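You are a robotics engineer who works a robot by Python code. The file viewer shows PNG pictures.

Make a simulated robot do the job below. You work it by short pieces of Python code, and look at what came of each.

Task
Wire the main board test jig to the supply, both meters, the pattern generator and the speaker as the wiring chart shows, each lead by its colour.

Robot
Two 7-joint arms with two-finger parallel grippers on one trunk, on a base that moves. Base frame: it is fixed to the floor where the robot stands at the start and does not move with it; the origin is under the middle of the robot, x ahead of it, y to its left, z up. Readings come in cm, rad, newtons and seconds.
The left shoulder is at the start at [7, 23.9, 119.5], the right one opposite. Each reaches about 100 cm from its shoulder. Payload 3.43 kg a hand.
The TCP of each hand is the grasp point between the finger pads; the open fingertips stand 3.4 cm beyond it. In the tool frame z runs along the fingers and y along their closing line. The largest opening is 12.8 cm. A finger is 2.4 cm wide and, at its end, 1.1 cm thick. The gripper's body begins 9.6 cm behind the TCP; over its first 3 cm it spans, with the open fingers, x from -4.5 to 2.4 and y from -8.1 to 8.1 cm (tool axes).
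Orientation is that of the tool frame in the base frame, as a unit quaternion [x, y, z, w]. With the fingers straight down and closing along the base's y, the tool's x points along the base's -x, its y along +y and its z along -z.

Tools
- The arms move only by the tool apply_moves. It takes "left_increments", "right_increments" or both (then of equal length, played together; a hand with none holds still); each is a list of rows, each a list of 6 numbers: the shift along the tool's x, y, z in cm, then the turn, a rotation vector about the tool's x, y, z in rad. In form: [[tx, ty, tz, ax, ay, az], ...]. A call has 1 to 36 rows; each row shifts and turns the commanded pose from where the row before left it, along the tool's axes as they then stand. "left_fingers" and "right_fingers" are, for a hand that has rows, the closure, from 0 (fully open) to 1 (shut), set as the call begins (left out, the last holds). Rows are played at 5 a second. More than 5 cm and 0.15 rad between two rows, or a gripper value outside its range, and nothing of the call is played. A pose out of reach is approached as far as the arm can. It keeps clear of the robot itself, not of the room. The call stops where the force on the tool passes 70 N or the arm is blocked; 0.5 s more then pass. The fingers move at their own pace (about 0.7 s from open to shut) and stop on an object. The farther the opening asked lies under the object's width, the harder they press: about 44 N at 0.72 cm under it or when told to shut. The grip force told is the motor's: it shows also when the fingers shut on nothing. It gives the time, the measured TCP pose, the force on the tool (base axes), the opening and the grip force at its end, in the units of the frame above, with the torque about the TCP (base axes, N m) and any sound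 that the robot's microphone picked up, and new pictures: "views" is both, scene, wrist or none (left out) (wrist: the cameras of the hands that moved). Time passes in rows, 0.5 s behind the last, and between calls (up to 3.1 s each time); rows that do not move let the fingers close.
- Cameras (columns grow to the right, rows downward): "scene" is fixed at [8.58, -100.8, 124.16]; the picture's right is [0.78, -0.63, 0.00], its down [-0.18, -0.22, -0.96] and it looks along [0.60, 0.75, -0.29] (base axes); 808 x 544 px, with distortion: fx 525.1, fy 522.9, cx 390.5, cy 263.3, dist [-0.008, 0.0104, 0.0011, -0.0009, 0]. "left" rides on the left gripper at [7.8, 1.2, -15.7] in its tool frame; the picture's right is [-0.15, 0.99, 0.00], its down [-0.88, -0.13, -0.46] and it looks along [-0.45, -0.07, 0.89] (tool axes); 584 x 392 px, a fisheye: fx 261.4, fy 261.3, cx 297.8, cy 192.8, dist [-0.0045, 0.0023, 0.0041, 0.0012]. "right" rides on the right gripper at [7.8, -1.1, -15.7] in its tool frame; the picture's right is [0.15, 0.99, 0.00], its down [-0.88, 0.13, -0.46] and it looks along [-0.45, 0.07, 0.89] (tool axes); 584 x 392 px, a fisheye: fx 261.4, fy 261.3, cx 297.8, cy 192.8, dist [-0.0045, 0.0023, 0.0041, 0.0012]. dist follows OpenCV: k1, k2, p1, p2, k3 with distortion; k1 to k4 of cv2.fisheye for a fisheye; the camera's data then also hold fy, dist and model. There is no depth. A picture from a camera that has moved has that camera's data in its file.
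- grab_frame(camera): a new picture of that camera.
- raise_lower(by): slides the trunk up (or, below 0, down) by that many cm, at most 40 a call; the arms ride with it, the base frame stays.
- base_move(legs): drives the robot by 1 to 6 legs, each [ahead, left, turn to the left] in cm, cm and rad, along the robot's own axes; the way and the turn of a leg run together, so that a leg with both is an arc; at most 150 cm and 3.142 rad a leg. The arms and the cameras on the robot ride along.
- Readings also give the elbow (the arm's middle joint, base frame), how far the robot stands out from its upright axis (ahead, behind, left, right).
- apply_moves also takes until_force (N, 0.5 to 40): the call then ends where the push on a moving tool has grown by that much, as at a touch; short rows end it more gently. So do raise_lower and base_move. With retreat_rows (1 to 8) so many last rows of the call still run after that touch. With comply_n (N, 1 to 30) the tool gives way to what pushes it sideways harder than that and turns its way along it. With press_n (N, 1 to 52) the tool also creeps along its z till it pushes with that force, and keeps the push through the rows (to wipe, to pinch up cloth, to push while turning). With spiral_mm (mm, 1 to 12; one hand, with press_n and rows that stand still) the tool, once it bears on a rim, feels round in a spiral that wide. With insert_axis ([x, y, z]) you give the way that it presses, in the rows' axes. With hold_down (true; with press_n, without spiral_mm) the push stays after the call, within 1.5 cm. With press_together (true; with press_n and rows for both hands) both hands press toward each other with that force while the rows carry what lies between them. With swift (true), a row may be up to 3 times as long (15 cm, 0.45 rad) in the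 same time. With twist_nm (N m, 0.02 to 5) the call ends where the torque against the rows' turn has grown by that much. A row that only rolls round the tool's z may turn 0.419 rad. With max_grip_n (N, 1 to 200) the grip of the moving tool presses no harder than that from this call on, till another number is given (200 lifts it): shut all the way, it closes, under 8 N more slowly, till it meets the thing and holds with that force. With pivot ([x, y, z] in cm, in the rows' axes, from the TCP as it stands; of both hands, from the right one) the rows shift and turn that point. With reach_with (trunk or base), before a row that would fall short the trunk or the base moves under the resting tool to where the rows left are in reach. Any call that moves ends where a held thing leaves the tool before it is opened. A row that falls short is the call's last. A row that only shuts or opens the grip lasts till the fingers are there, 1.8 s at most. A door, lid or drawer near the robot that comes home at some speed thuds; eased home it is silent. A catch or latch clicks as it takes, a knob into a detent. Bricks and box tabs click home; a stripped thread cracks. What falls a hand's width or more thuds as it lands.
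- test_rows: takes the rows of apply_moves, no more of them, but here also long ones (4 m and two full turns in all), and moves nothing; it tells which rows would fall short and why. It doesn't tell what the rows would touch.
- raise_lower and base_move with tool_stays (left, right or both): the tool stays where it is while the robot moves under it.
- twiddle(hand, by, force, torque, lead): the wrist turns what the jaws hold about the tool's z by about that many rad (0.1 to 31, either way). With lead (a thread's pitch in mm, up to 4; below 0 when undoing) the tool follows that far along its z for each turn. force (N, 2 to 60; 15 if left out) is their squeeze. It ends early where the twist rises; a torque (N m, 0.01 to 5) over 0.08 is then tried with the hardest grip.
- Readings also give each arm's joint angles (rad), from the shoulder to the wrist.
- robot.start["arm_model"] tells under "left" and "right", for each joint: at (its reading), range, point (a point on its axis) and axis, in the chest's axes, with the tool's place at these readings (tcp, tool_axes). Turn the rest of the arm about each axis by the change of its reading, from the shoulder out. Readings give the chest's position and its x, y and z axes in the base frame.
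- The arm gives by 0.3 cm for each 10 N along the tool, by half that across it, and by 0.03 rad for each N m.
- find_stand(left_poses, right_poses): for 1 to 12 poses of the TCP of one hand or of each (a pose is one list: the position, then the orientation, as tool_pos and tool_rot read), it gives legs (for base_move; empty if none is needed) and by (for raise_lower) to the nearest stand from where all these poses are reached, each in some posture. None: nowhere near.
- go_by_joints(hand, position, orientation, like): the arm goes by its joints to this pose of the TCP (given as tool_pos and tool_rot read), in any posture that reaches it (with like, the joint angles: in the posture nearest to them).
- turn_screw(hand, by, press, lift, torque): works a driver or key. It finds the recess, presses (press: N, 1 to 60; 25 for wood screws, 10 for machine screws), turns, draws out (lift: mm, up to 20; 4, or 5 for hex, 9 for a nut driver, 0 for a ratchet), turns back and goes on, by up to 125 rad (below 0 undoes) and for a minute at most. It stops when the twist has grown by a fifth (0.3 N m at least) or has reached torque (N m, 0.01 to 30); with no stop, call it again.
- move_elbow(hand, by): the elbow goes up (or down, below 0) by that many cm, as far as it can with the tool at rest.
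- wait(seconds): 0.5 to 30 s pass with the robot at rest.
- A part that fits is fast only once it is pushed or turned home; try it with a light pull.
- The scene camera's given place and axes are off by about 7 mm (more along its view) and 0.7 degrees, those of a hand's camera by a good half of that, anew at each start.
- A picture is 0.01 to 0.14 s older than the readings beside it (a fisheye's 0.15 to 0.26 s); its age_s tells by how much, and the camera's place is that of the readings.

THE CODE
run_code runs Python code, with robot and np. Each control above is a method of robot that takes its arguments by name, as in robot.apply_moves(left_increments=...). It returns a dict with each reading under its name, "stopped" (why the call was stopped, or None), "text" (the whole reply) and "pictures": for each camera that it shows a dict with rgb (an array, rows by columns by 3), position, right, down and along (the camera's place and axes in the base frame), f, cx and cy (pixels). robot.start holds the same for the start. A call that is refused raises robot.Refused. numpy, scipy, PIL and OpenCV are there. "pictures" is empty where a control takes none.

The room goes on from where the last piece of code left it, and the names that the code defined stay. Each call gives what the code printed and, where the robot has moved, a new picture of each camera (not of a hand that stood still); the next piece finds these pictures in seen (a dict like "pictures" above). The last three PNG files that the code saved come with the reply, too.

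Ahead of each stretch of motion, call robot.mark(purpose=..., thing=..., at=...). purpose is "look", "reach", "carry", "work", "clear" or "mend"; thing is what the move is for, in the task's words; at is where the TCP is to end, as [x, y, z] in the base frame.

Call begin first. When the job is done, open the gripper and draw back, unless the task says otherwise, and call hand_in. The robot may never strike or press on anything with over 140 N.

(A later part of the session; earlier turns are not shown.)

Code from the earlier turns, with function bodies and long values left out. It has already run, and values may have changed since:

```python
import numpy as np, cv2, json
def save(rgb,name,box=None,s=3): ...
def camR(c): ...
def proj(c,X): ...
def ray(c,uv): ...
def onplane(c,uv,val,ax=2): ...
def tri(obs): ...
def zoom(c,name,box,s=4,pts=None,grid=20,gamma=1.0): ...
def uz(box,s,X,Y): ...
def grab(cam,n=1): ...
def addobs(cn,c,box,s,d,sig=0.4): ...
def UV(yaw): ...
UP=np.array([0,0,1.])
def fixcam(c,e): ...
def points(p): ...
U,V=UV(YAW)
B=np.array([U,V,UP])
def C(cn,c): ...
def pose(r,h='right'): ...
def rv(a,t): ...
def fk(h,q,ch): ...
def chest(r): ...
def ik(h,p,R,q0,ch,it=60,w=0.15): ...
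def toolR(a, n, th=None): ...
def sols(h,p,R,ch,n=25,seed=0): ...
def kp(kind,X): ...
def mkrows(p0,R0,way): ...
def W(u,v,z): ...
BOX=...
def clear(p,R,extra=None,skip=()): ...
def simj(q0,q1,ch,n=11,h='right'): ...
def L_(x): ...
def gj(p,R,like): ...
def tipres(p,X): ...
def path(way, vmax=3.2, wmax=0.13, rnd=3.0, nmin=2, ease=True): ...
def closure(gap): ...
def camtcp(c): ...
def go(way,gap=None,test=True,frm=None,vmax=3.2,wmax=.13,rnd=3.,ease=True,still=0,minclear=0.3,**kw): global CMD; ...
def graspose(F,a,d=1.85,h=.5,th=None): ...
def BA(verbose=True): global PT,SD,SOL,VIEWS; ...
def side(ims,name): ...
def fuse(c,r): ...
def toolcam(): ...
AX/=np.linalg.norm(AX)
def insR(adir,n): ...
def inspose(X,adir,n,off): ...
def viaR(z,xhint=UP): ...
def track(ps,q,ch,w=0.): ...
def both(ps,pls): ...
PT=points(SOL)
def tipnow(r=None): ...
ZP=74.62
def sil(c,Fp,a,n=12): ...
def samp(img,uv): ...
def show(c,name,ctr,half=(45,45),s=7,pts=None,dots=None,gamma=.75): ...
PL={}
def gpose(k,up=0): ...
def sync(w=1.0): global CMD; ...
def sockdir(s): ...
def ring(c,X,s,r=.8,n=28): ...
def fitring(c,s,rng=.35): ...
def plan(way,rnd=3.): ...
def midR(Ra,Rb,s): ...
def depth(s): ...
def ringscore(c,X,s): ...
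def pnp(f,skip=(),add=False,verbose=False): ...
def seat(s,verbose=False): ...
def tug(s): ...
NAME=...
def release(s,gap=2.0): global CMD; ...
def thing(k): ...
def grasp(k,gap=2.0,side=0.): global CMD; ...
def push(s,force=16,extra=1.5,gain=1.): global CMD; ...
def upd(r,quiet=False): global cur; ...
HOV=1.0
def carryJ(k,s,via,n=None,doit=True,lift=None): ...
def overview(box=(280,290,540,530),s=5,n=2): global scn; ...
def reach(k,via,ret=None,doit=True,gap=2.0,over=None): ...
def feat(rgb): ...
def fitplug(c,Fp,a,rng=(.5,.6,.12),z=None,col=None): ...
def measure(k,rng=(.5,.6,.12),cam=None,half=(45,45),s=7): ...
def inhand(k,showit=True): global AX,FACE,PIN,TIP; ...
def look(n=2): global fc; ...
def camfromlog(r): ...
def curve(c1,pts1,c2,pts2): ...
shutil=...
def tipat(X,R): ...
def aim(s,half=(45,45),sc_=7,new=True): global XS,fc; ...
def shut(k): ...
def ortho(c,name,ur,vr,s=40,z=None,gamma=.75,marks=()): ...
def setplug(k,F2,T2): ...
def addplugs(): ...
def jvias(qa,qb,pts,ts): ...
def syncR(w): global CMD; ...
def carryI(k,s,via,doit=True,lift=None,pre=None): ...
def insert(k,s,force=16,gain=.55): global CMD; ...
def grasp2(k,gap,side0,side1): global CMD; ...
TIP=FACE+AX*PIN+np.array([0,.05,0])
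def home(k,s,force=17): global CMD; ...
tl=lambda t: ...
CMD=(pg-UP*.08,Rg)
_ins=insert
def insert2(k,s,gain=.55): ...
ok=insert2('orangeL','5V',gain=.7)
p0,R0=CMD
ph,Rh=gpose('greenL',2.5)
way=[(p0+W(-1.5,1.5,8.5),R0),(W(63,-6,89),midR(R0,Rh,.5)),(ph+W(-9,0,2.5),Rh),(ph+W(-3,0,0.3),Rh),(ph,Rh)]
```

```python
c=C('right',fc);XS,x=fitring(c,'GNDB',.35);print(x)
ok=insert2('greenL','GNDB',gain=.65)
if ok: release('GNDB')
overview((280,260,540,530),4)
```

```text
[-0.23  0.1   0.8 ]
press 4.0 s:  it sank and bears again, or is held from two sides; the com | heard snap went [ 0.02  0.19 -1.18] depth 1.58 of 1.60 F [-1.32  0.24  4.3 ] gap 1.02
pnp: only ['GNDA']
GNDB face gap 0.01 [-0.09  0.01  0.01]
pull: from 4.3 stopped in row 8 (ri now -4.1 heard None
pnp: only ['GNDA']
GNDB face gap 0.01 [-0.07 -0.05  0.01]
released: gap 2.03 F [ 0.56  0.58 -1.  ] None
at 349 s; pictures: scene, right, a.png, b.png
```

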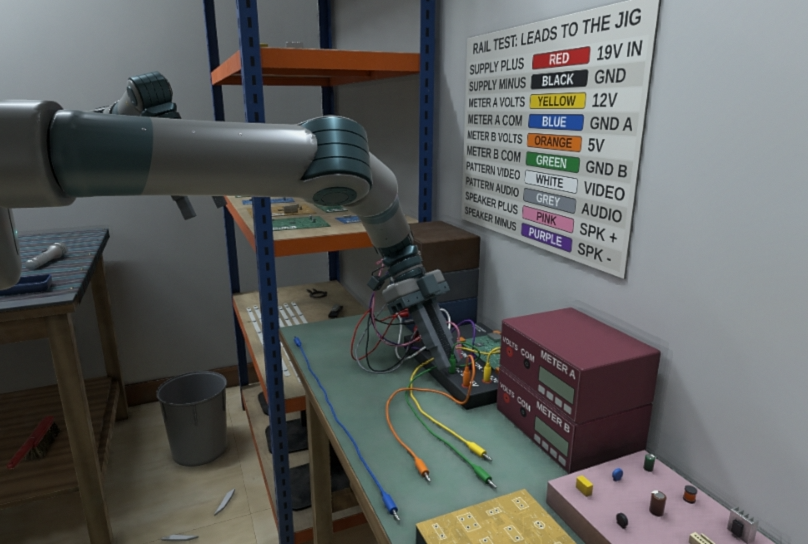

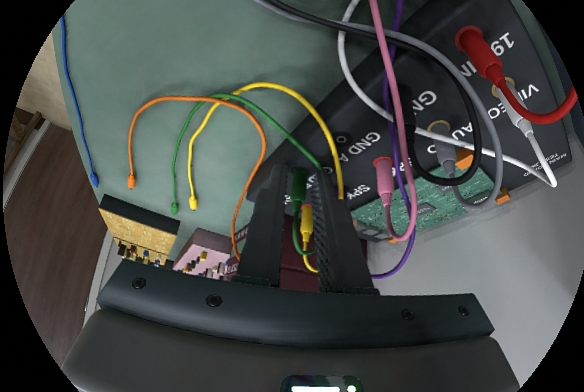

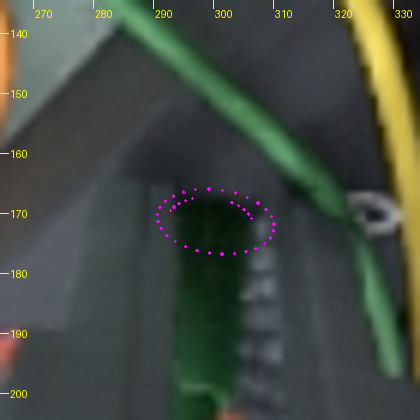

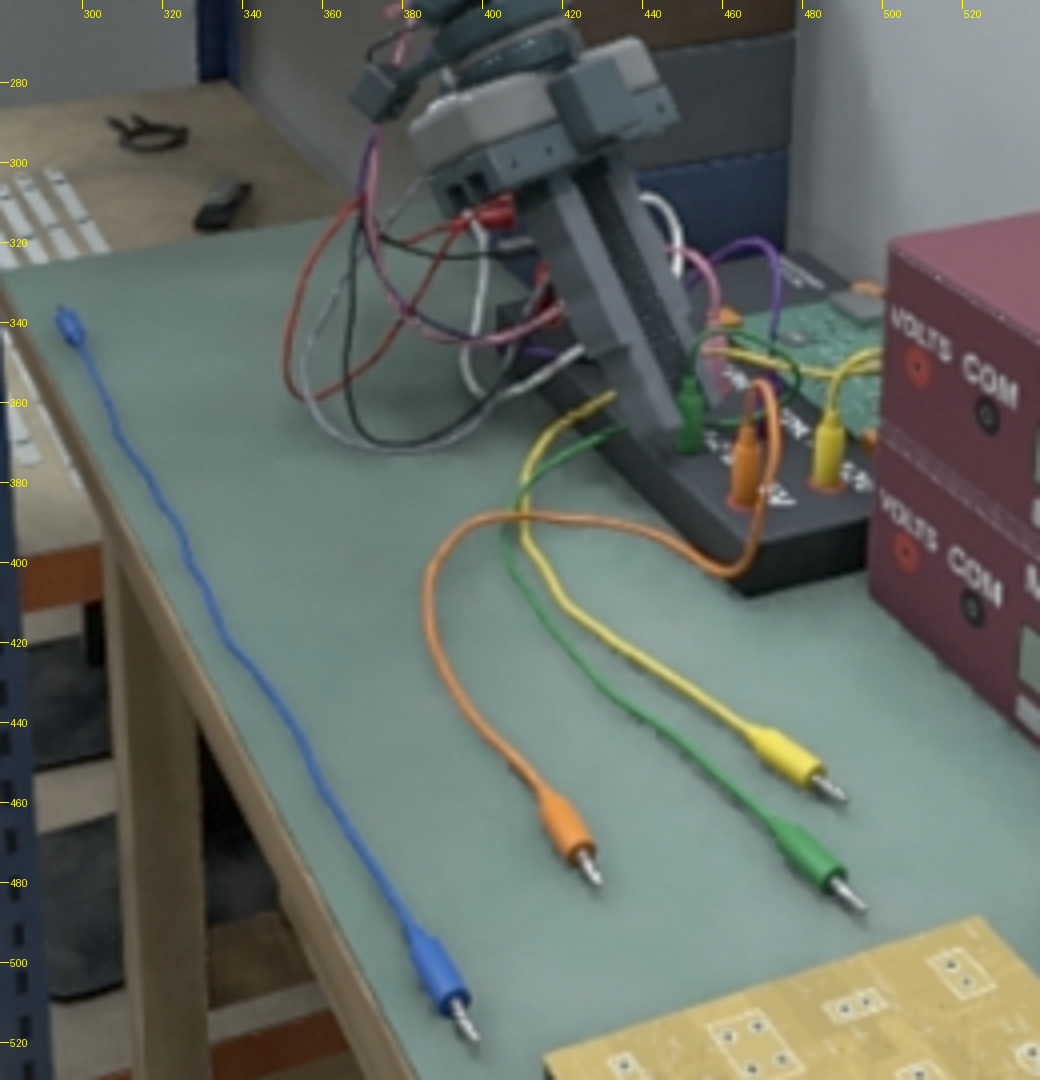

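```python
import inspect
scn=grab('scene',3)
from PIL import Image
Image.fromarray(scn['rgb'].astype(np.uint8)).resize((1616,1088),Image.LANCZOS).save('c.png')
zoom(scn,'b.png',(280,260,560,544),4,gamma=.75)
look(2)
Image.fromarray(fc['rgb'].astype(np.uint8)).resize((1168,784),Image.LANCZOS).save('a.png')
print(B@CMD[0],B@CMD[1],cur['right_joint angles'])
print({k:(B@v[0],B@v[1]) for k,v in PL.items()})
print({k:B@v for k,v in PT.items()})
print(BOX)
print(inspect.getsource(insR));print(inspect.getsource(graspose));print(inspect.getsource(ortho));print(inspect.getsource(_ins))
```

```text
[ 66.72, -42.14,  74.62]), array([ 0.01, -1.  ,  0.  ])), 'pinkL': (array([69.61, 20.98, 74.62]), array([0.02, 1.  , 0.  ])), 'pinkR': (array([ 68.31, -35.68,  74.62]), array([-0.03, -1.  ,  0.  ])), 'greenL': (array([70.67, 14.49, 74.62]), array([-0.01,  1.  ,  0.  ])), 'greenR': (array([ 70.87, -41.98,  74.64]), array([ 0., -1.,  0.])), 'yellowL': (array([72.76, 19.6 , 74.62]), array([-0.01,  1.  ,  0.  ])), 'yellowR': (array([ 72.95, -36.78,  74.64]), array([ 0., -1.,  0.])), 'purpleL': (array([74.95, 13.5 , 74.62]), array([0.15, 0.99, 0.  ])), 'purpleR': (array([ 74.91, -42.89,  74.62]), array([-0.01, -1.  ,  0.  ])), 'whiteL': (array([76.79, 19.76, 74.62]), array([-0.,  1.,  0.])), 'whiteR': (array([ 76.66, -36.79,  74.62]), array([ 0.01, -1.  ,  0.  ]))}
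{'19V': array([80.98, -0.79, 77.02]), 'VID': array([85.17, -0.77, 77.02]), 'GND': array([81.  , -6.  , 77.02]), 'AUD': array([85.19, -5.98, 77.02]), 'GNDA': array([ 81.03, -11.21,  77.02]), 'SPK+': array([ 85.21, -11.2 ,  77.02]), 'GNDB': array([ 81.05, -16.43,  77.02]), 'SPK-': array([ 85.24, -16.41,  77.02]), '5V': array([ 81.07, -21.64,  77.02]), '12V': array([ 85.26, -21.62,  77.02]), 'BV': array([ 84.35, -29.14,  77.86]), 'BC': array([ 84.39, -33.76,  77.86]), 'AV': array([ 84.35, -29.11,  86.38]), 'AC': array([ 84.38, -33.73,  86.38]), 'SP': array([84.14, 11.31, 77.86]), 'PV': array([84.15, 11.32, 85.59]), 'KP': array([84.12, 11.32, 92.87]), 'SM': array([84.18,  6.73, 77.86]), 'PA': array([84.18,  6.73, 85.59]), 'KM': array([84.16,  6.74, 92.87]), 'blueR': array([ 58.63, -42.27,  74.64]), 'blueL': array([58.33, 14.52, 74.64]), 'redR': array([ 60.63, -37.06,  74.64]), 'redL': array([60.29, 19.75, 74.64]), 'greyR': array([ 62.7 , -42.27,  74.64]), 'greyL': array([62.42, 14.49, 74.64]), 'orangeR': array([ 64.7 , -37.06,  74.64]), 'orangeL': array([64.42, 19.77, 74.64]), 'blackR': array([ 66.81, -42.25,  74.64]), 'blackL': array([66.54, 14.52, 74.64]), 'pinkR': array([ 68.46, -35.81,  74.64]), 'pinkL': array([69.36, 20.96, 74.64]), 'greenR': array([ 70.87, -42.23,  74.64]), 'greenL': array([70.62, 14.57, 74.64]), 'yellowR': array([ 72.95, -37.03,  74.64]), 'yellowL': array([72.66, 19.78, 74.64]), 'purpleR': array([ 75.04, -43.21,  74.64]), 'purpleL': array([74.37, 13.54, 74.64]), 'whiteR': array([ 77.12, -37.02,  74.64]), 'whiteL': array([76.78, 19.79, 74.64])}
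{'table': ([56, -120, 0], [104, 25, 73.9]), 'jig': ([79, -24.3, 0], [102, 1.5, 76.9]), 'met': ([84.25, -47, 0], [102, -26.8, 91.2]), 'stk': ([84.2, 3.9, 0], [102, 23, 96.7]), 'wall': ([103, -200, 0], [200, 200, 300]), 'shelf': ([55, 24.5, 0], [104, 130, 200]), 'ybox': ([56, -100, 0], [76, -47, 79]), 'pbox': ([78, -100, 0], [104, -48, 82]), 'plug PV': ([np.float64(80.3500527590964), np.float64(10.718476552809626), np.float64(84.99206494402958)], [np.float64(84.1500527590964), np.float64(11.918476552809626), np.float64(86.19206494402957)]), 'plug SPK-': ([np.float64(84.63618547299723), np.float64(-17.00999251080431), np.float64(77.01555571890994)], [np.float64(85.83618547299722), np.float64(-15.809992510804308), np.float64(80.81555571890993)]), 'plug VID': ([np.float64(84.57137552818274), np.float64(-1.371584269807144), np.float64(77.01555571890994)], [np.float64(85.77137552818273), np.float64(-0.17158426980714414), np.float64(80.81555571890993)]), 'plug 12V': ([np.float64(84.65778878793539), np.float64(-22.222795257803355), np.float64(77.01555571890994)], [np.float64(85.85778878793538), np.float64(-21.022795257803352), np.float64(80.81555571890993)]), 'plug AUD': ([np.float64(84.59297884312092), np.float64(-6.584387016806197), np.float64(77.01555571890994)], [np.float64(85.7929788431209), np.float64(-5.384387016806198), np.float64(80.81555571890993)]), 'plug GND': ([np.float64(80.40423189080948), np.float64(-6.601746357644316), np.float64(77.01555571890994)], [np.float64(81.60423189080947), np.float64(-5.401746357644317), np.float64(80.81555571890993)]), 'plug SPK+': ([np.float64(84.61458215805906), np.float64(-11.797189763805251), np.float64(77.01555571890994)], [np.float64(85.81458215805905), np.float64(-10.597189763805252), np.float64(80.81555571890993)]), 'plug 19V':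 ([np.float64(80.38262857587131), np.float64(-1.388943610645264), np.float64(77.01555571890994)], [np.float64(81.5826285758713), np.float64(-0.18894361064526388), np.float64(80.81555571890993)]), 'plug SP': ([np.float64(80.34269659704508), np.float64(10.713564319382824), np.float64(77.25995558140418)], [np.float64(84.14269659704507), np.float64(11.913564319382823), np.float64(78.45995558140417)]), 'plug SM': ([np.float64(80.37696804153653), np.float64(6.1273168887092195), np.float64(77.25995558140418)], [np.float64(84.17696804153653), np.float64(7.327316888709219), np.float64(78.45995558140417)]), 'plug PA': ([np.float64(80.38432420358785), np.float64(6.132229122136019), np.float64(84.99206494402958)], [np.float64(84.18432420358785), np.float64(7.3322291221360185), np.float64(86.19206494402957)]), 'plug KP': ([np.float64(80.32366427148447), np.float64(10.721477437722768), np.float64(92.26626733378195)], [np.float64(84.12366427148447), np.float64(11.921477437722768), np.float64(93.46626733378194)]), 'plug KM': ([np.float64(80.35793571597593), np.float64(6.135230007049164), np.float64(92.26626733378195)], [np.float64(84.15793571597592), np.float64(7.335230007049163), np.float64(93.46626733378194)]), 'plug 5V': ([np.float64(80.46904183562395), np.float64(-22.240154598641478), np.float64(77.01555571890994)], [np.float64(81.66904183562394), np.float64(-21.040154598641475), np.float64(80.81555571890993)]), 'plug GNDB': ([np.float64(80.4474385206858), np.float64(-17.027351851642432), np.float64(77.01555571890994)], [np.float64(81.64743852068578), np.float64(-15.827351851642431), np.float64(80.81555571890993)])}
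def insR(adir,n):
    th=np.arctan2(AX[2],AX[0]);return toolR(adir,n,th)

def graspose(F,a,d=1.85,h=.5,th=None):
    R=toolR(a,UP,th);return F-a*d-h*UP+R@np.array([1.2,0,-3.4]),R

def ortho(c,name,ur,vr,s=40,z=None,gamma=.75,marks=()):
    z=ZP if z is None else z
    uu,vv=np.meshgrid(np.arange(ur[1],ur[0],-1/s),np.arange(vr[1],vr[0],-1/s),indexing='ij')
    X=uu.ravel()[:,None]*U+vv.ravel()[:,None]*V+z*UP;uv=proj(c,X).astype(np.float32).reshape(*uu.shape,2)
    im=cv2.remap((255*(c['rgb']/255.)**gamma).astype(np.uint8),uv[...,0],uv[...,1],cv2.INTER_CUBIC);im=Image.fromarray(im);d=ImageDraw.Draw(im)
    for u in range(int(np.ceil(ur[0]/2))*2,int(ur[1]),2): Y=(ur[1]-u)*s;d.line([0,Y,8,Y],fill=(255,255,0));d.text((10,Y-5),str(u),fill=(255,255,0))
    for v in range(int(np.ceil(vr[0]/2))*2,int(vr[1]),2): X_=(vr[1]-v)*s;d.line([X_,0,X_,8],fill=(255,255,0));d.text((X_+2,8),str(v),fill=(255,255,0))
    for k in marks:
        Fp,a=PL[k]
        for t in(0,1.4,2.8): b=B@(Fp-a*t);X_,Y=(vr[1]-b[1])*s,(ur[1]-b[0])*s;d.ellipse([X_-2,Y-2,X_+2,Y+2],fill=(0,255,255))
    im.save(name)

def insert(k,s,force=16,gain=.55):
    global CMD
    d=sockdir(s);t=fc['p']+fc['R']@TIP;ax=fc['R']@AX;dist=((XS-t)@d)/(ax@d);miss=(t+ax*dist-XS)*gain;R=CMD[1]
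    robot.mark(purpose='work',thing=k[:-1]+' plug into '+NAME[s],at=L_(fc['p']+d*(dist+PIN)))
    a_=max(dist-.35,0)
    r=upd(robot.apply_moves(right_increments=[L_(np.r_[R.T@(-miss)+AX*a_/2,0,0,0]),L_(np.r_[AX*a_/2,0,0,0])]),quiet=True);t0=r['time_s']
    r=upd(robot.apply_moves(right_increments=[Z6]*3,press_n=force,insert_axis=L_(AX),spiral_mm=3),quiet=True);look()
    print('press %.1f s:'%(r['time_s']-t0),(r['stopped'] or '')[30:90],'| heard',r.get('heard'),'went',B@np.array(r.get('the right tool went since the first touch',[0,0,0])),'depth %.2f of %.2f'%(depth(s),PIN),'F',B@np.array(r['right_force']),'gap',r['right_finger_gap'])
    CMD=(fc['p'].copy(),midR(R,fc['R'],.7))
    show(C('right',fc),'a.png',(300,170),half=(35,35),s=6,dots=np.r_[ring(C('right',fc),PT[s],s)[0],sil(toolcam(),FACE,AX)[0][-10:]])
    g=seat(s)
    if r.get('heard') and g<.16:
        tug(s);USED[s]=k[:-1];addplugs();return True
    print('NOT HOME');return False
at 349 s; pictures: c.png, b.png, a.png
```

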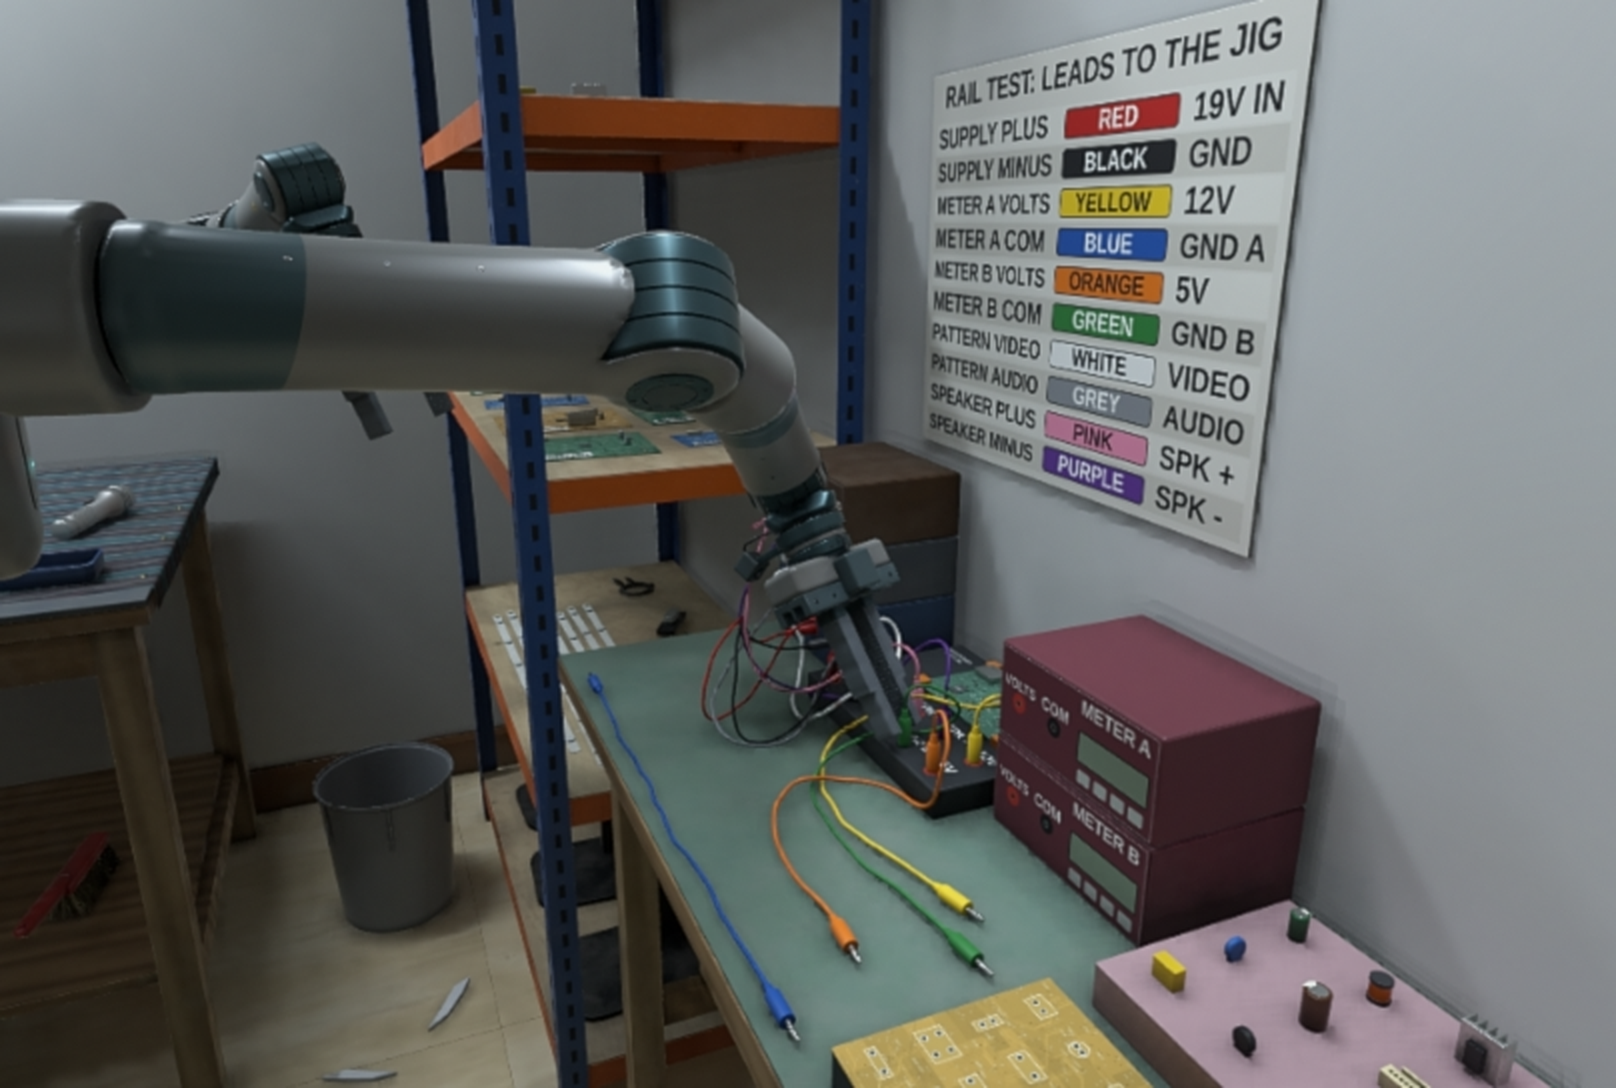

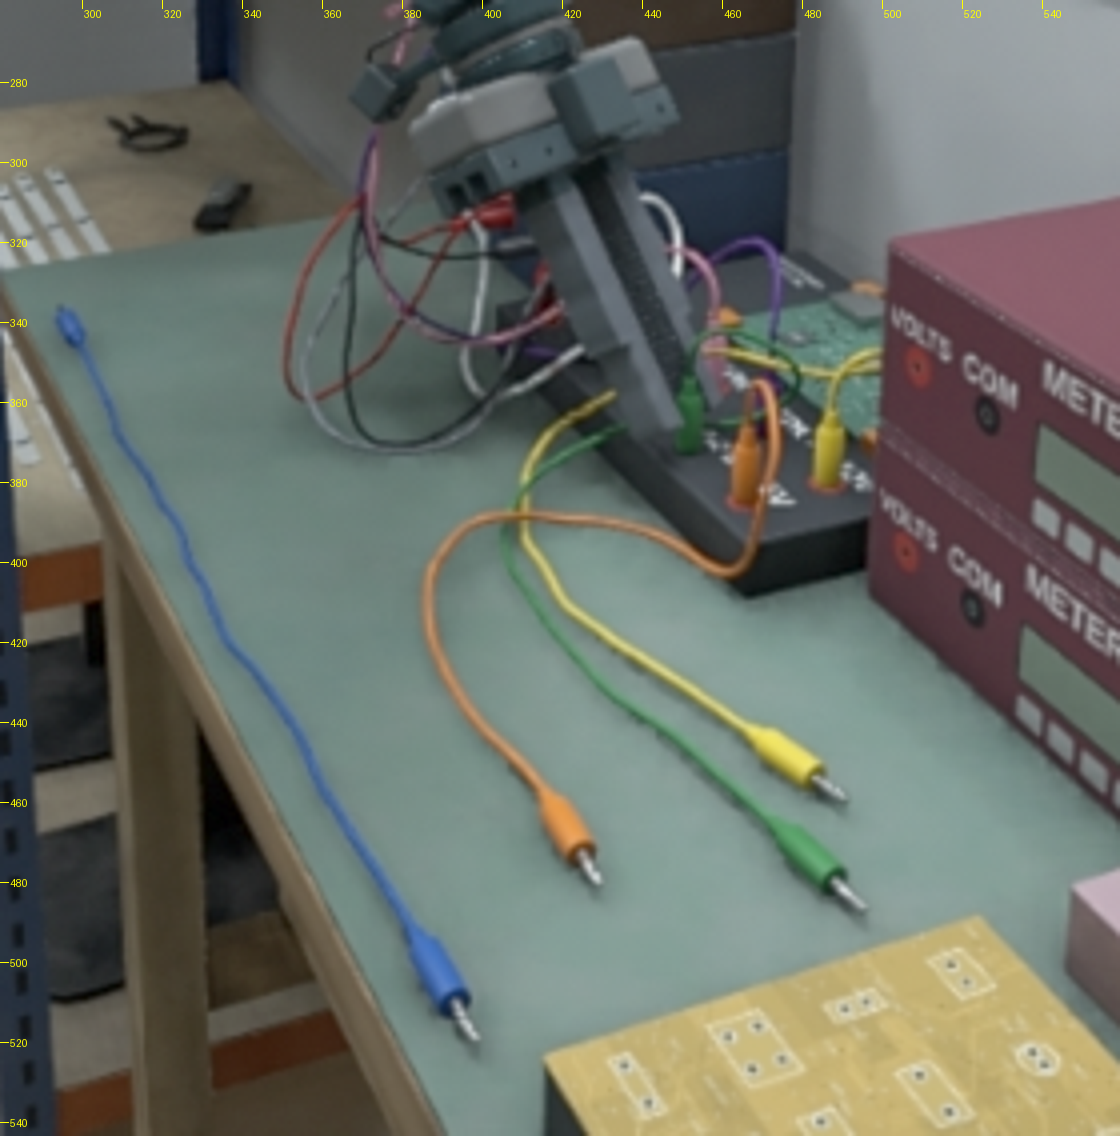

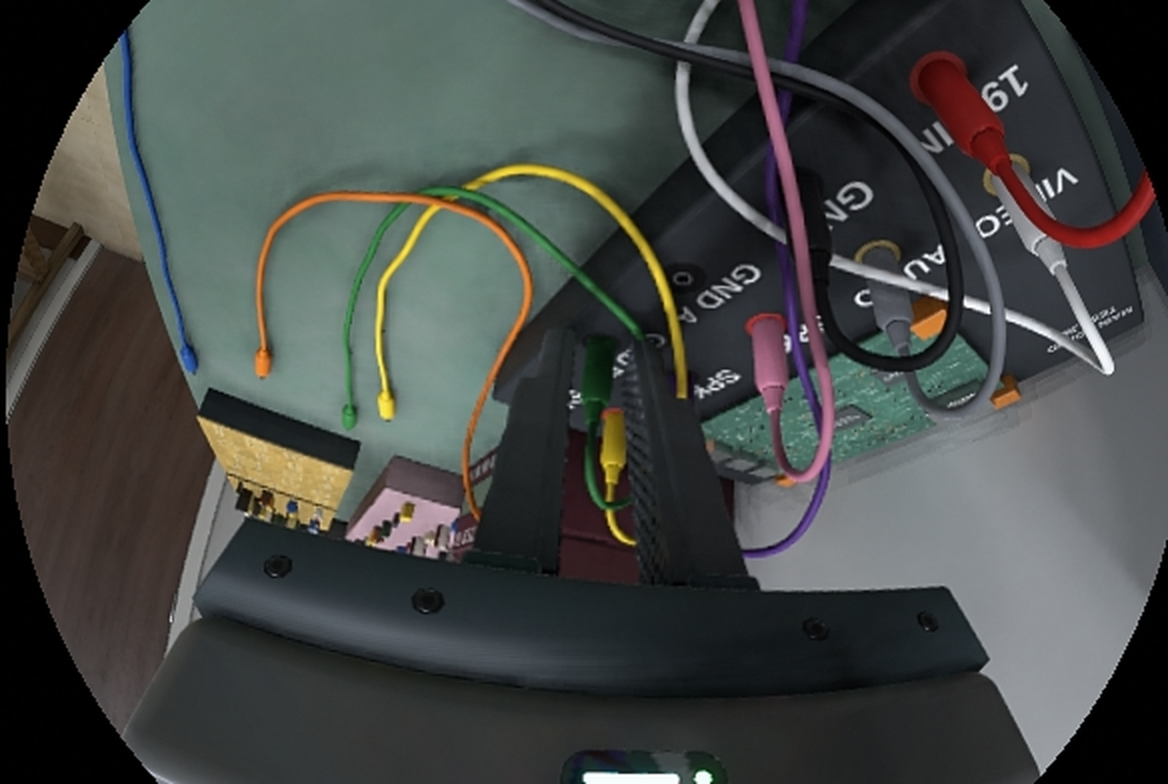

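```python
fcG=dict(fc);scnG=scn
print(B@CMD[0],np.round(B@CMD[1],2),cur['right_joint angles'])
print([B@x for x in PL['blueL']])
for k,(f,t) in dict(yellowR=((818,778),(752,735)),greenR=((836,880),(772,820)),orangeR=((581,852),(543,790)),blueR=((454,1000),(415,930))).items():
    print(k,[B@onplane(C('scene',scn),np.array([280+x/4,260+y/4]),ZP) for x,y in (f,t)])
print('blueL',[B@onplane(C('scene',scn),np.array([280+x/4,260+y/4]),ZP) for x,y in ((64,315),(78,345))])
reach('blueL',via=[(W(69,-12,90),.25),(W(60.5,0,88),.75)],ret=W(-1.5,1.5,8.5),doit=False)
```

```text
[ 80.02 -14.27  81.02] [[-0.35  0.91  0.22]
 [ 0.75  0.41 -0.51]
 [-0.56 -0.01 -0.83]] [1.566, 0.449, -2.149, 1.234, -1.852, 1.415, -0.806]
[array([58.51, 14.09, 74.62]), array([-0.01,  1.  ,  0.  ])]
yellowR [array([ 75.49, -37.03,  74.62]), array([ 74.54, -33.8 ,  74.62])]
greenR [array([ 73.07, -42.09,  74.62]), array([ 72.67, -38.46,  74.62])]
orangeR [array([ 65.53, -37.4 ,  74.62]), array([ 65.72, -33.76,  74.62])]
blueR [array([ 58.66, -42.29,  74.62]), array([ 58.66, -38.83,  74.62])]
blueL [array([58.38, 14.51, 74.62]), array([58.25, 10.36, 74.62])]
19 ('jig', np.float64(-0.4))
[[ 1.57  0.45 -2.14  1.23 -1.84  1.42 -0.82  0.  ]
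 [ 1.72  0.6  -2.05  1.55 -1.73  1.47 -0.7   0.  ]
 [ 1.66  0.83 -1.89  1.81 -1.6   1.19 -0.56  0.  ]
 [ 1.47  0.93 -1.77  1.92 -1.51  0.77 -0.51  0.  ]
 [ 1.14  0.82 -1.65  1.82 -1.37  0.33 -0.7   0.  ]]
every row is in reach
at 349 s; pictures: scene
```

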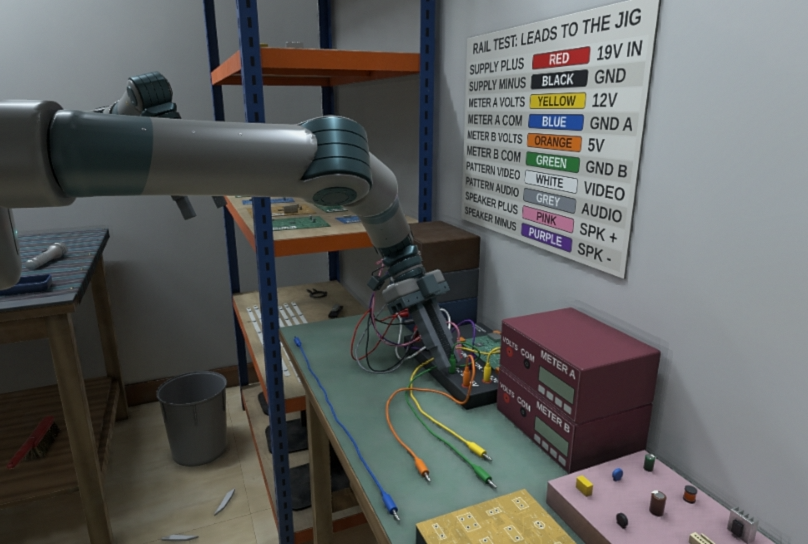

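```python
reach('blueL',via=[(W(69,-12,90),.25),(W(60.5,0,88),.75)],ret=W(-1.5,1.5,8.5))
overview((340,290,520,430),6)
```

```text
t 353.2 stop  | tcp [58.66 10.04 78.88] F [ 0.5  -0.27 -0.2 ] gap 2.03 q [ 1.06  0.79 -1.62  1.77 -1.39  0.32 -0.73] elbow [ 48.56 -40.1  103.83] heard None
   rows 19 clear ('plug GNDB', np.float64(1.2)) err [ 0.11  0.05 -0.5 ] rot err [-0.011, -0.005, -0.007]
blueL moved by / score [0.13 0.15 0.04 0.49] face [58.32 14.24 74.62] dir [-0.051, 0.999, 0.0]
at 353 s; pictures: scene, right, a.png, b.png
```

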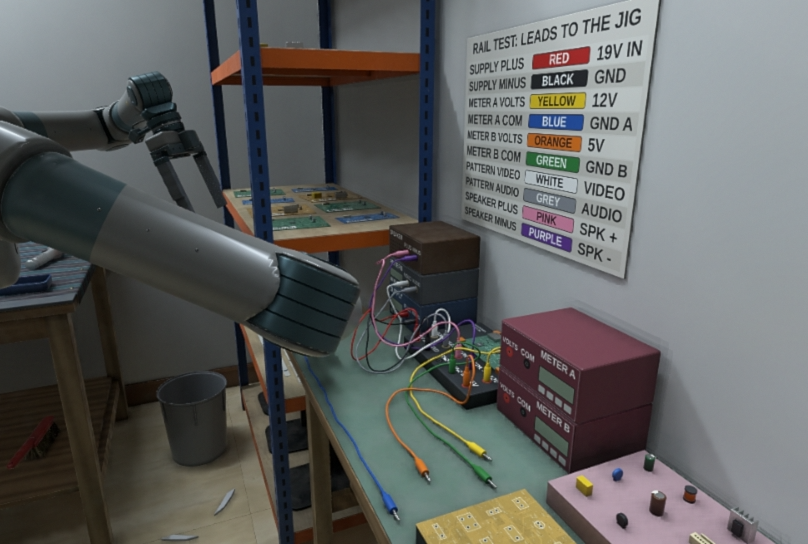

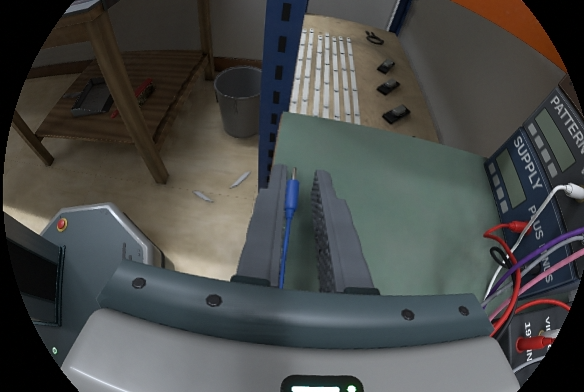

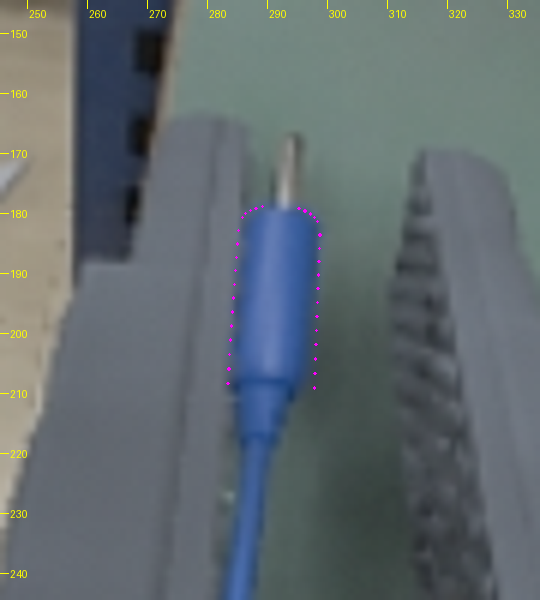

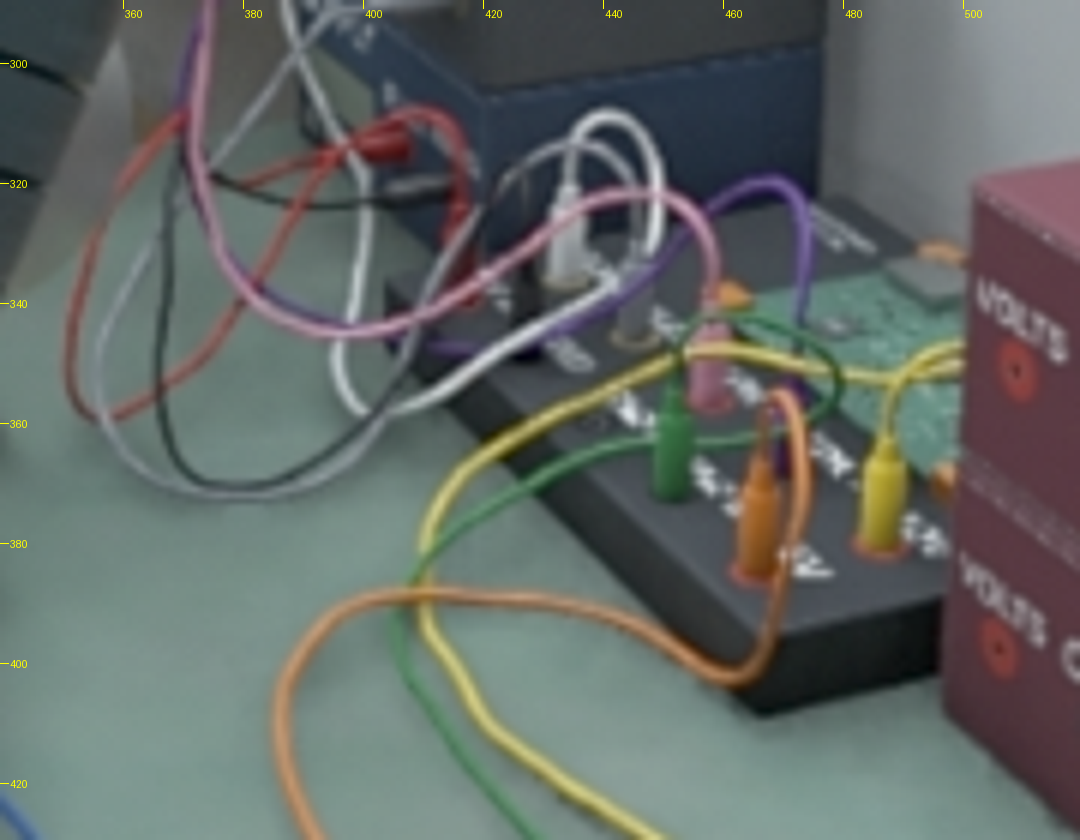

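```python
cw=C('right',fcG);cs=C('scene',scn)
def poly(pts,n=20):
    pts=np.array(pts,float);return np.concatenate([np.linspace(a,b,n) for a,b in zip(pts[:-1],pts[1:])])
def tri(wp,sp):
    S=poly(sp)
    for uv in wp:
        zs=np.arange(74,86,.05);X=np.array([onplane(cw,np.array(uv,float),z) for z in zs]);P=proj(cs,X)
        d=np.linalg.norm(P[:,None]-S[None],axis=2).min(1);i=d.argmin();print(uv,B@X[i],round(d[i],2))
s6=lambda L:[(340+x/6,290+y/6) for x,y in L]
ys=s6([(430,620),(428,540),(465,470),(540,420),(620,380),(700,350),(780,358),(870,378),(960,368)])
gs=s6([(400,640),(412,580),(460,525),(540,477),(610,448),(700,440),(800,430),(835,380)])
print('yellow');tri([(x/2,y/2) for x,y in [(530,170),(570,178),(605,198),(640,235),(660,280),(674,330),(682,390)]],ys)
print('green');tri([(x/2,y/2) for x,y in [(450,191),(500,218),(550,258),(600,295),(638,330)]],gs)
print('pink');tri([(x/2,y/2) for x,y in [(750,20),(775,120),(798,220),(818,320),(828,420)]],s6([(200,180),(230,270),(290,320),(380,328),(480,280),(560,225),(640,192),(700,220)]))
print('purple');tri([(x/2,y/2) for x,y in [(797,20),(783,120),(772,200),(790,300),(812,400)]],s6([(385,340),(460,350),(530,345),(620,295),(700,225),(770,182),(803,220)]))
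print(B@PT['GNDA'])
```

```text
yellow
(265.0, 85.0) [ 75.14 -11.92  74.9 ] 0.21
(285.0, 89.0) [ 76.26 -11.    75.5 ] 0.19
(302.5, 99.0) [ 77.4  -10.61  76.1 ] 0.18
(320.0, 117.5) [ 78.83 -10.67  76.85] 0.24
(330.0, 140.0) [ 80.07 -11.23  77.7 ] 0.37
(337.0, 165.0) [ 81.35 -12.07  78.65] 0.24
(341.0, 195.0) [ 82.83 -13.4   79.85] 0.36
green
(225.0, 95.5) [ 73.09 -14.61  74.65] 0.15
(250.0, 109.0) [ 75.04 -13.76  75.75] 0.31
(275.0, 129.0) [ 77.16 -13.72  76.55] 0.16
(300.0, 147.5) [ 79.3  -13.73  77.15] 0.14
(319.0, 165.0) [ 81.33 -14.21  77.5 ] 0.33
pink
(375.0, 10.0) [76.36 -3.06 77.65] 0.28
(387.5, 60.0) [78.06 -4.31 78.6 ] 0.25
(399.0, 110.0) [79.76 -5.44 79.8 ] 0.43
(409.0, 160.0) [81.35 -6.44 81.35] 0.25
(414.0, 210.0) [83.27 -7.78 82.9 ] 0.04
purple
(398.5, 10.0) [77.5  -2.49 76.7 ] 0.28
(391.5, 60.0) [79.1 -4.7 77. ] 0.13
(386.0, 100.0) [80.36 -6.5  77.7 ] 0.11
(395.0, 150.0) [82.49 -8.01 79.2 ] 0.41
(406.0, 200.0) [84.61 -9.15 81.3 ] 0.34
[ 81.03 -11.21  77.02]
at 353 s; pictures: none, as the robot has not moved
```

```python
syncR(.8)
ok=grasp('blueL')
print(ok,TIP,AX,PIN,HOV)
if ok: carryJ('blueL','GNDA',[(W(61,6,84.5),.15),(W(65,-4,89.5),.55),(W(73,-9.5,89.5),.95)],n=-U,lift=W(0.3,-.5,4),doit=False)
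```

```text
t 355.4 stop stopped in row 7 (right hand): the force on the tool changed by as muc | tcp [58.33 10.15 76.81] F [-0.65 -1.34  0.9 ] gap 2.03 q [ 0.98  0.76 -1.53  1.7  -1.26  0.4  -0.94] elbow [ 47.45 -39.36 101.24] heard None
   rows 7 clear ('shelf', np.float64(10.7)) err [-0.2   0.    0.18] rot err [-0.009, -0.004, 0.003]
gap 1.01 F [-0.2   0.67  1.3 ]
corner reading off by -0.03
in hand: shift 0.24 face [0.38 0.   4.77] ax [0.53 0.   0.85]
True [1.23 0.   6.12] [0.53 0.   0.85] 1.6 1.0
21 ('jig', np.float64(1.1))
[[ 0.98  0.77 -1.52  1.7  -1.25  0.41 -0.95  0.  ]
 [ 1.24  0.85 -1.6   1.79 -1.38  0.68 -0.95  0.  ]
 [ 1.44  0.88 -1.67  1.85 -1.56  0.95 -1.12  0.  ]
 [ 1.55  0.87 -1.77  1.88 -1.81  1.13 -1.33  0.  ]
 [ 1.6   0.84 -1.88  1.88 -2.15  1.18 -1.55  0.  ]
 [ 1.52  0.8  -1.93  1.7  -2.27  1.05 -1.66  0.  ]]
every row is in reach
at 356 s; pictures: scene, right, a.png
```

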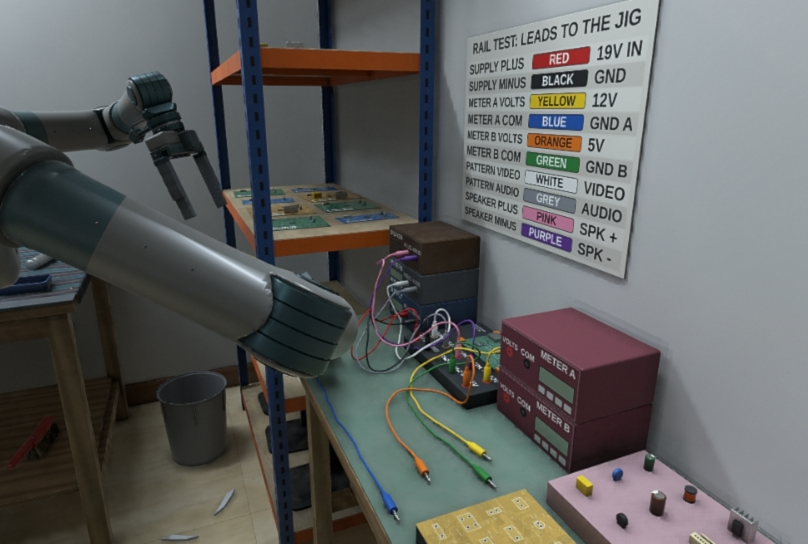

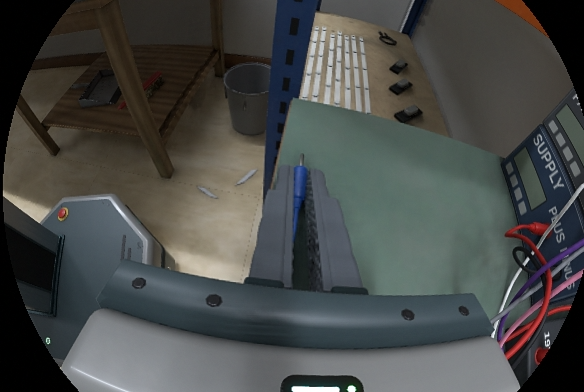

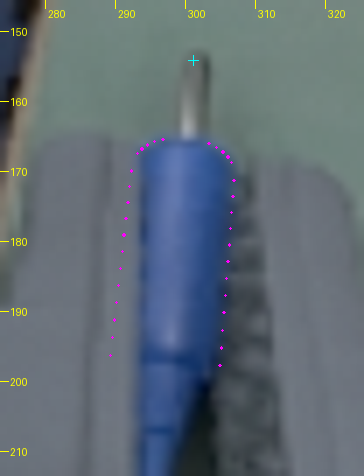

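```python
nA=W(-.94,.34,0);nA/=np.linalg.norm(nA)
p0,R0=CMD;pJ,RJ=inspose(PT['GNDA']+W(.25,.35,0),-UP,nA,HOV)
way=[(p0+W(.3,-.5,4),R0)]+[(p,midR(R0,RJ,t)) for p,t in [(W(61,6,84.5),.15),(W(65,-4,89.5),.55),(W(73,-9.5,89.5),.95)]]+[(pJ+UP*5,RJ),(pJ,RJ)]
robot.mark(purpose='carry',thing='blue lead to '+NAME['GNDA'],at=L_(inspose(PT['GNDA'],-UP,nA,0)[0]))
r=go(way,vmax=2.8,wmax=.12,rnd=2.5);aim('GNDA');print('   fused-cmd',B@(fc['p']-CMD[0]))
overview((340,290,520,430),6)
```

```text
t 360.9 stop  | tcp [ 79.39 -10.28  84.1 ] F [ 0.03 -0.82  0.  ] gap 1.01 q [ 1.57  0.66 -2.01  1.61 -2.2   1.21 -1.31] elbow [ 54.81 -33.99 118.71] heard None
   rows 22 clear ('plug GND', np.float64(1.7)) err [ 0.19 -0.16  0.24] rot err [-0.004, 0.0, 0.004]
pnp ['AV', 'AC', 'BV', 'BC'] [0.04 0.02 0.05] rms px 0.10
ring hidden: using the model
GNDA ring off [0.  0.  0.8] score [1.8  0.79] dist 1.32 pin line misses by [0.59 0.26 0.  ]
   fused-cmd [ 0.34 -0.08  0.31]
at 361 s; pictures: scene, right, a.png, b.png
```

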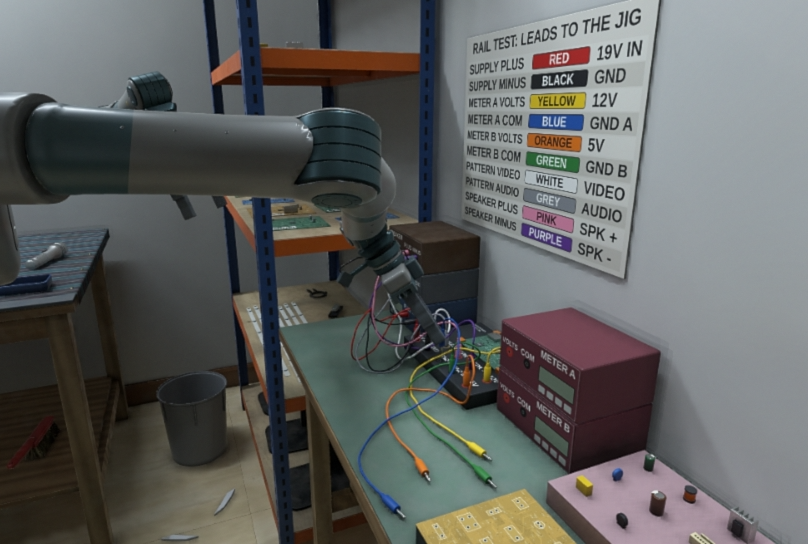

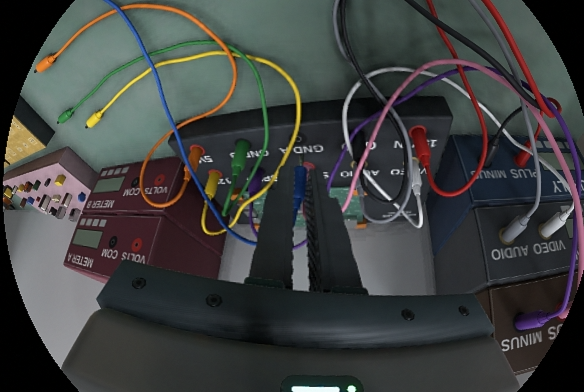

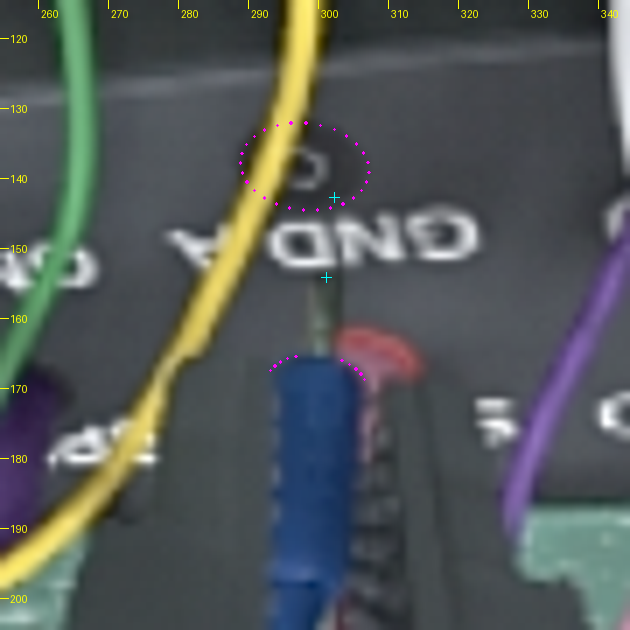

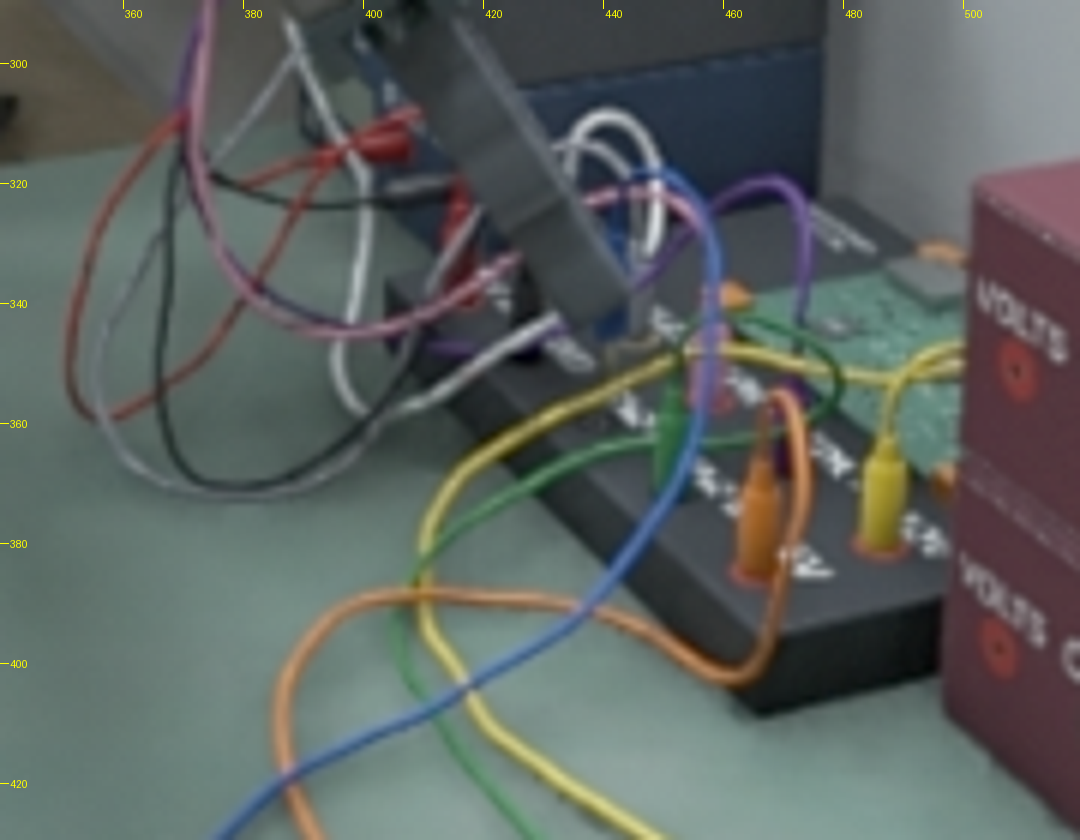

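```python
cw=C('right',fc);cs=C('right',fcG)
yl=[(x/2,y/2) for x,y in [(530,170),(570,178),(605,198),(640,235),(660,280),(674,330),(682,390)]]
tri([(250,y) for y in []]+[(255+x/7,115+y/7) for x,y in [(303,10),(292,100),(266,170),(240,240),(208,310),(165,390)]],yl)
print('socket',B@PT['GNDA'],'tip',B@(fc['p']+fc['R']@TIP))
print([B@(fc['p']+fc['R']@np.array([x,y,3.4])) for x in(-1.2,1.2) for y in(-1.6,-.5,.5,1.6)])
```

```text
(298.2857142857143, 116.42857142857143) [ 78.76 -10.75  76.7 ] 0.53
(296.7142857142857, 129.28571428571428) [ 79.53 -10.98  77.4 ] 0.5
(293.0, 139.28571428571428) [ 80.32 -11.43  77.75] 0.29
(289.2857142857143, 149.28571428571428) [ 80.98 -11.86  78.25] 0.45
(284.7142857142857, 159.28571428571428) [ 81.66 -12.37  78.75] 0.21
(278.57142857142856, 170.71428571428572) [ 82.38 -13.03  79.4 ] 0.24
socket [ 81.03 -11.21  77.02] tip [ 81.62 -10.95  78.33]
[array([ 81.67, -12.65,  81.94]), array([ 82.03, -11.62,  81.93]), array([ 82.37, -10.67,  81.93]), array([82.74, -9.64, 81.92]), array([ 79.75, -11.98,  80.66]), array([ 80.12, -10.94,  80.66]), array([ 80.45, -10.  ,  80.65]), array([80.82, -8.96, 80.65])]
at 361 s; pictures: none, as the robot has not moved
```

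```python
sync(.7);R=CMD[1];S=PT['GNDA'];nn=W(-.56,-.83,0)
robot.mark(purpose='carry',thing='blue lead to '+NAME['GNDA']+', nudging the yellow cable off the socket',at=L_(tipat(S+UP*.6,R)[0]))
way=[tipat(S-nn*.1+UP*.4,R),tipat(S+nn*1.7+UP*.4,R),tipat(S+nn*1.7+UP*.4,R),tipat(S-nn*.05+UP*.7,R)]
ps=[tipat(X,R) for X in [S-nn*.3+UP*.75,S+UP*.42,S+nn*.6+UP*.38,S+nn*1.2+UP*.38,S+nn*1.65+UP*.38,S+nn*1.7+UP*.4,S+nn*1.1+UP*.5,S+nn*.4+UP*.65,S-nn*.05+UP*.7]]
r=upd(robot.apply_moves(right_increments=mkrows(*CMD,ps),until_force=5.))
CMD=ps[-1] if not r['stopped'] else pose(r)
aim('GNDA')
overview((340,290,520,430),6)
```

```text
t 363.4 stop  | tcp [ 78.88 -10.28  83.43] F [-0.98  0.13  0.2 ] gap 1.01 q [ 1.55  0.67 -2.01  1.63 -2.22  1.22 -1.29] elbow [ 54.35 -34.33 118.28] heard None
pnp ['AV', 'AC', 'BV', 'BC'] [-0.01 -0.03 -0.  ] rms px 0.11
ring hidden: using the model
GNDA ring off [0.  0.  0.8] score [1.58 0.79] dist 0.62 pin line misses by [-0.04  0.02  0.  ]
at 363 s; pictures: scene, right, a.png, b.png
```

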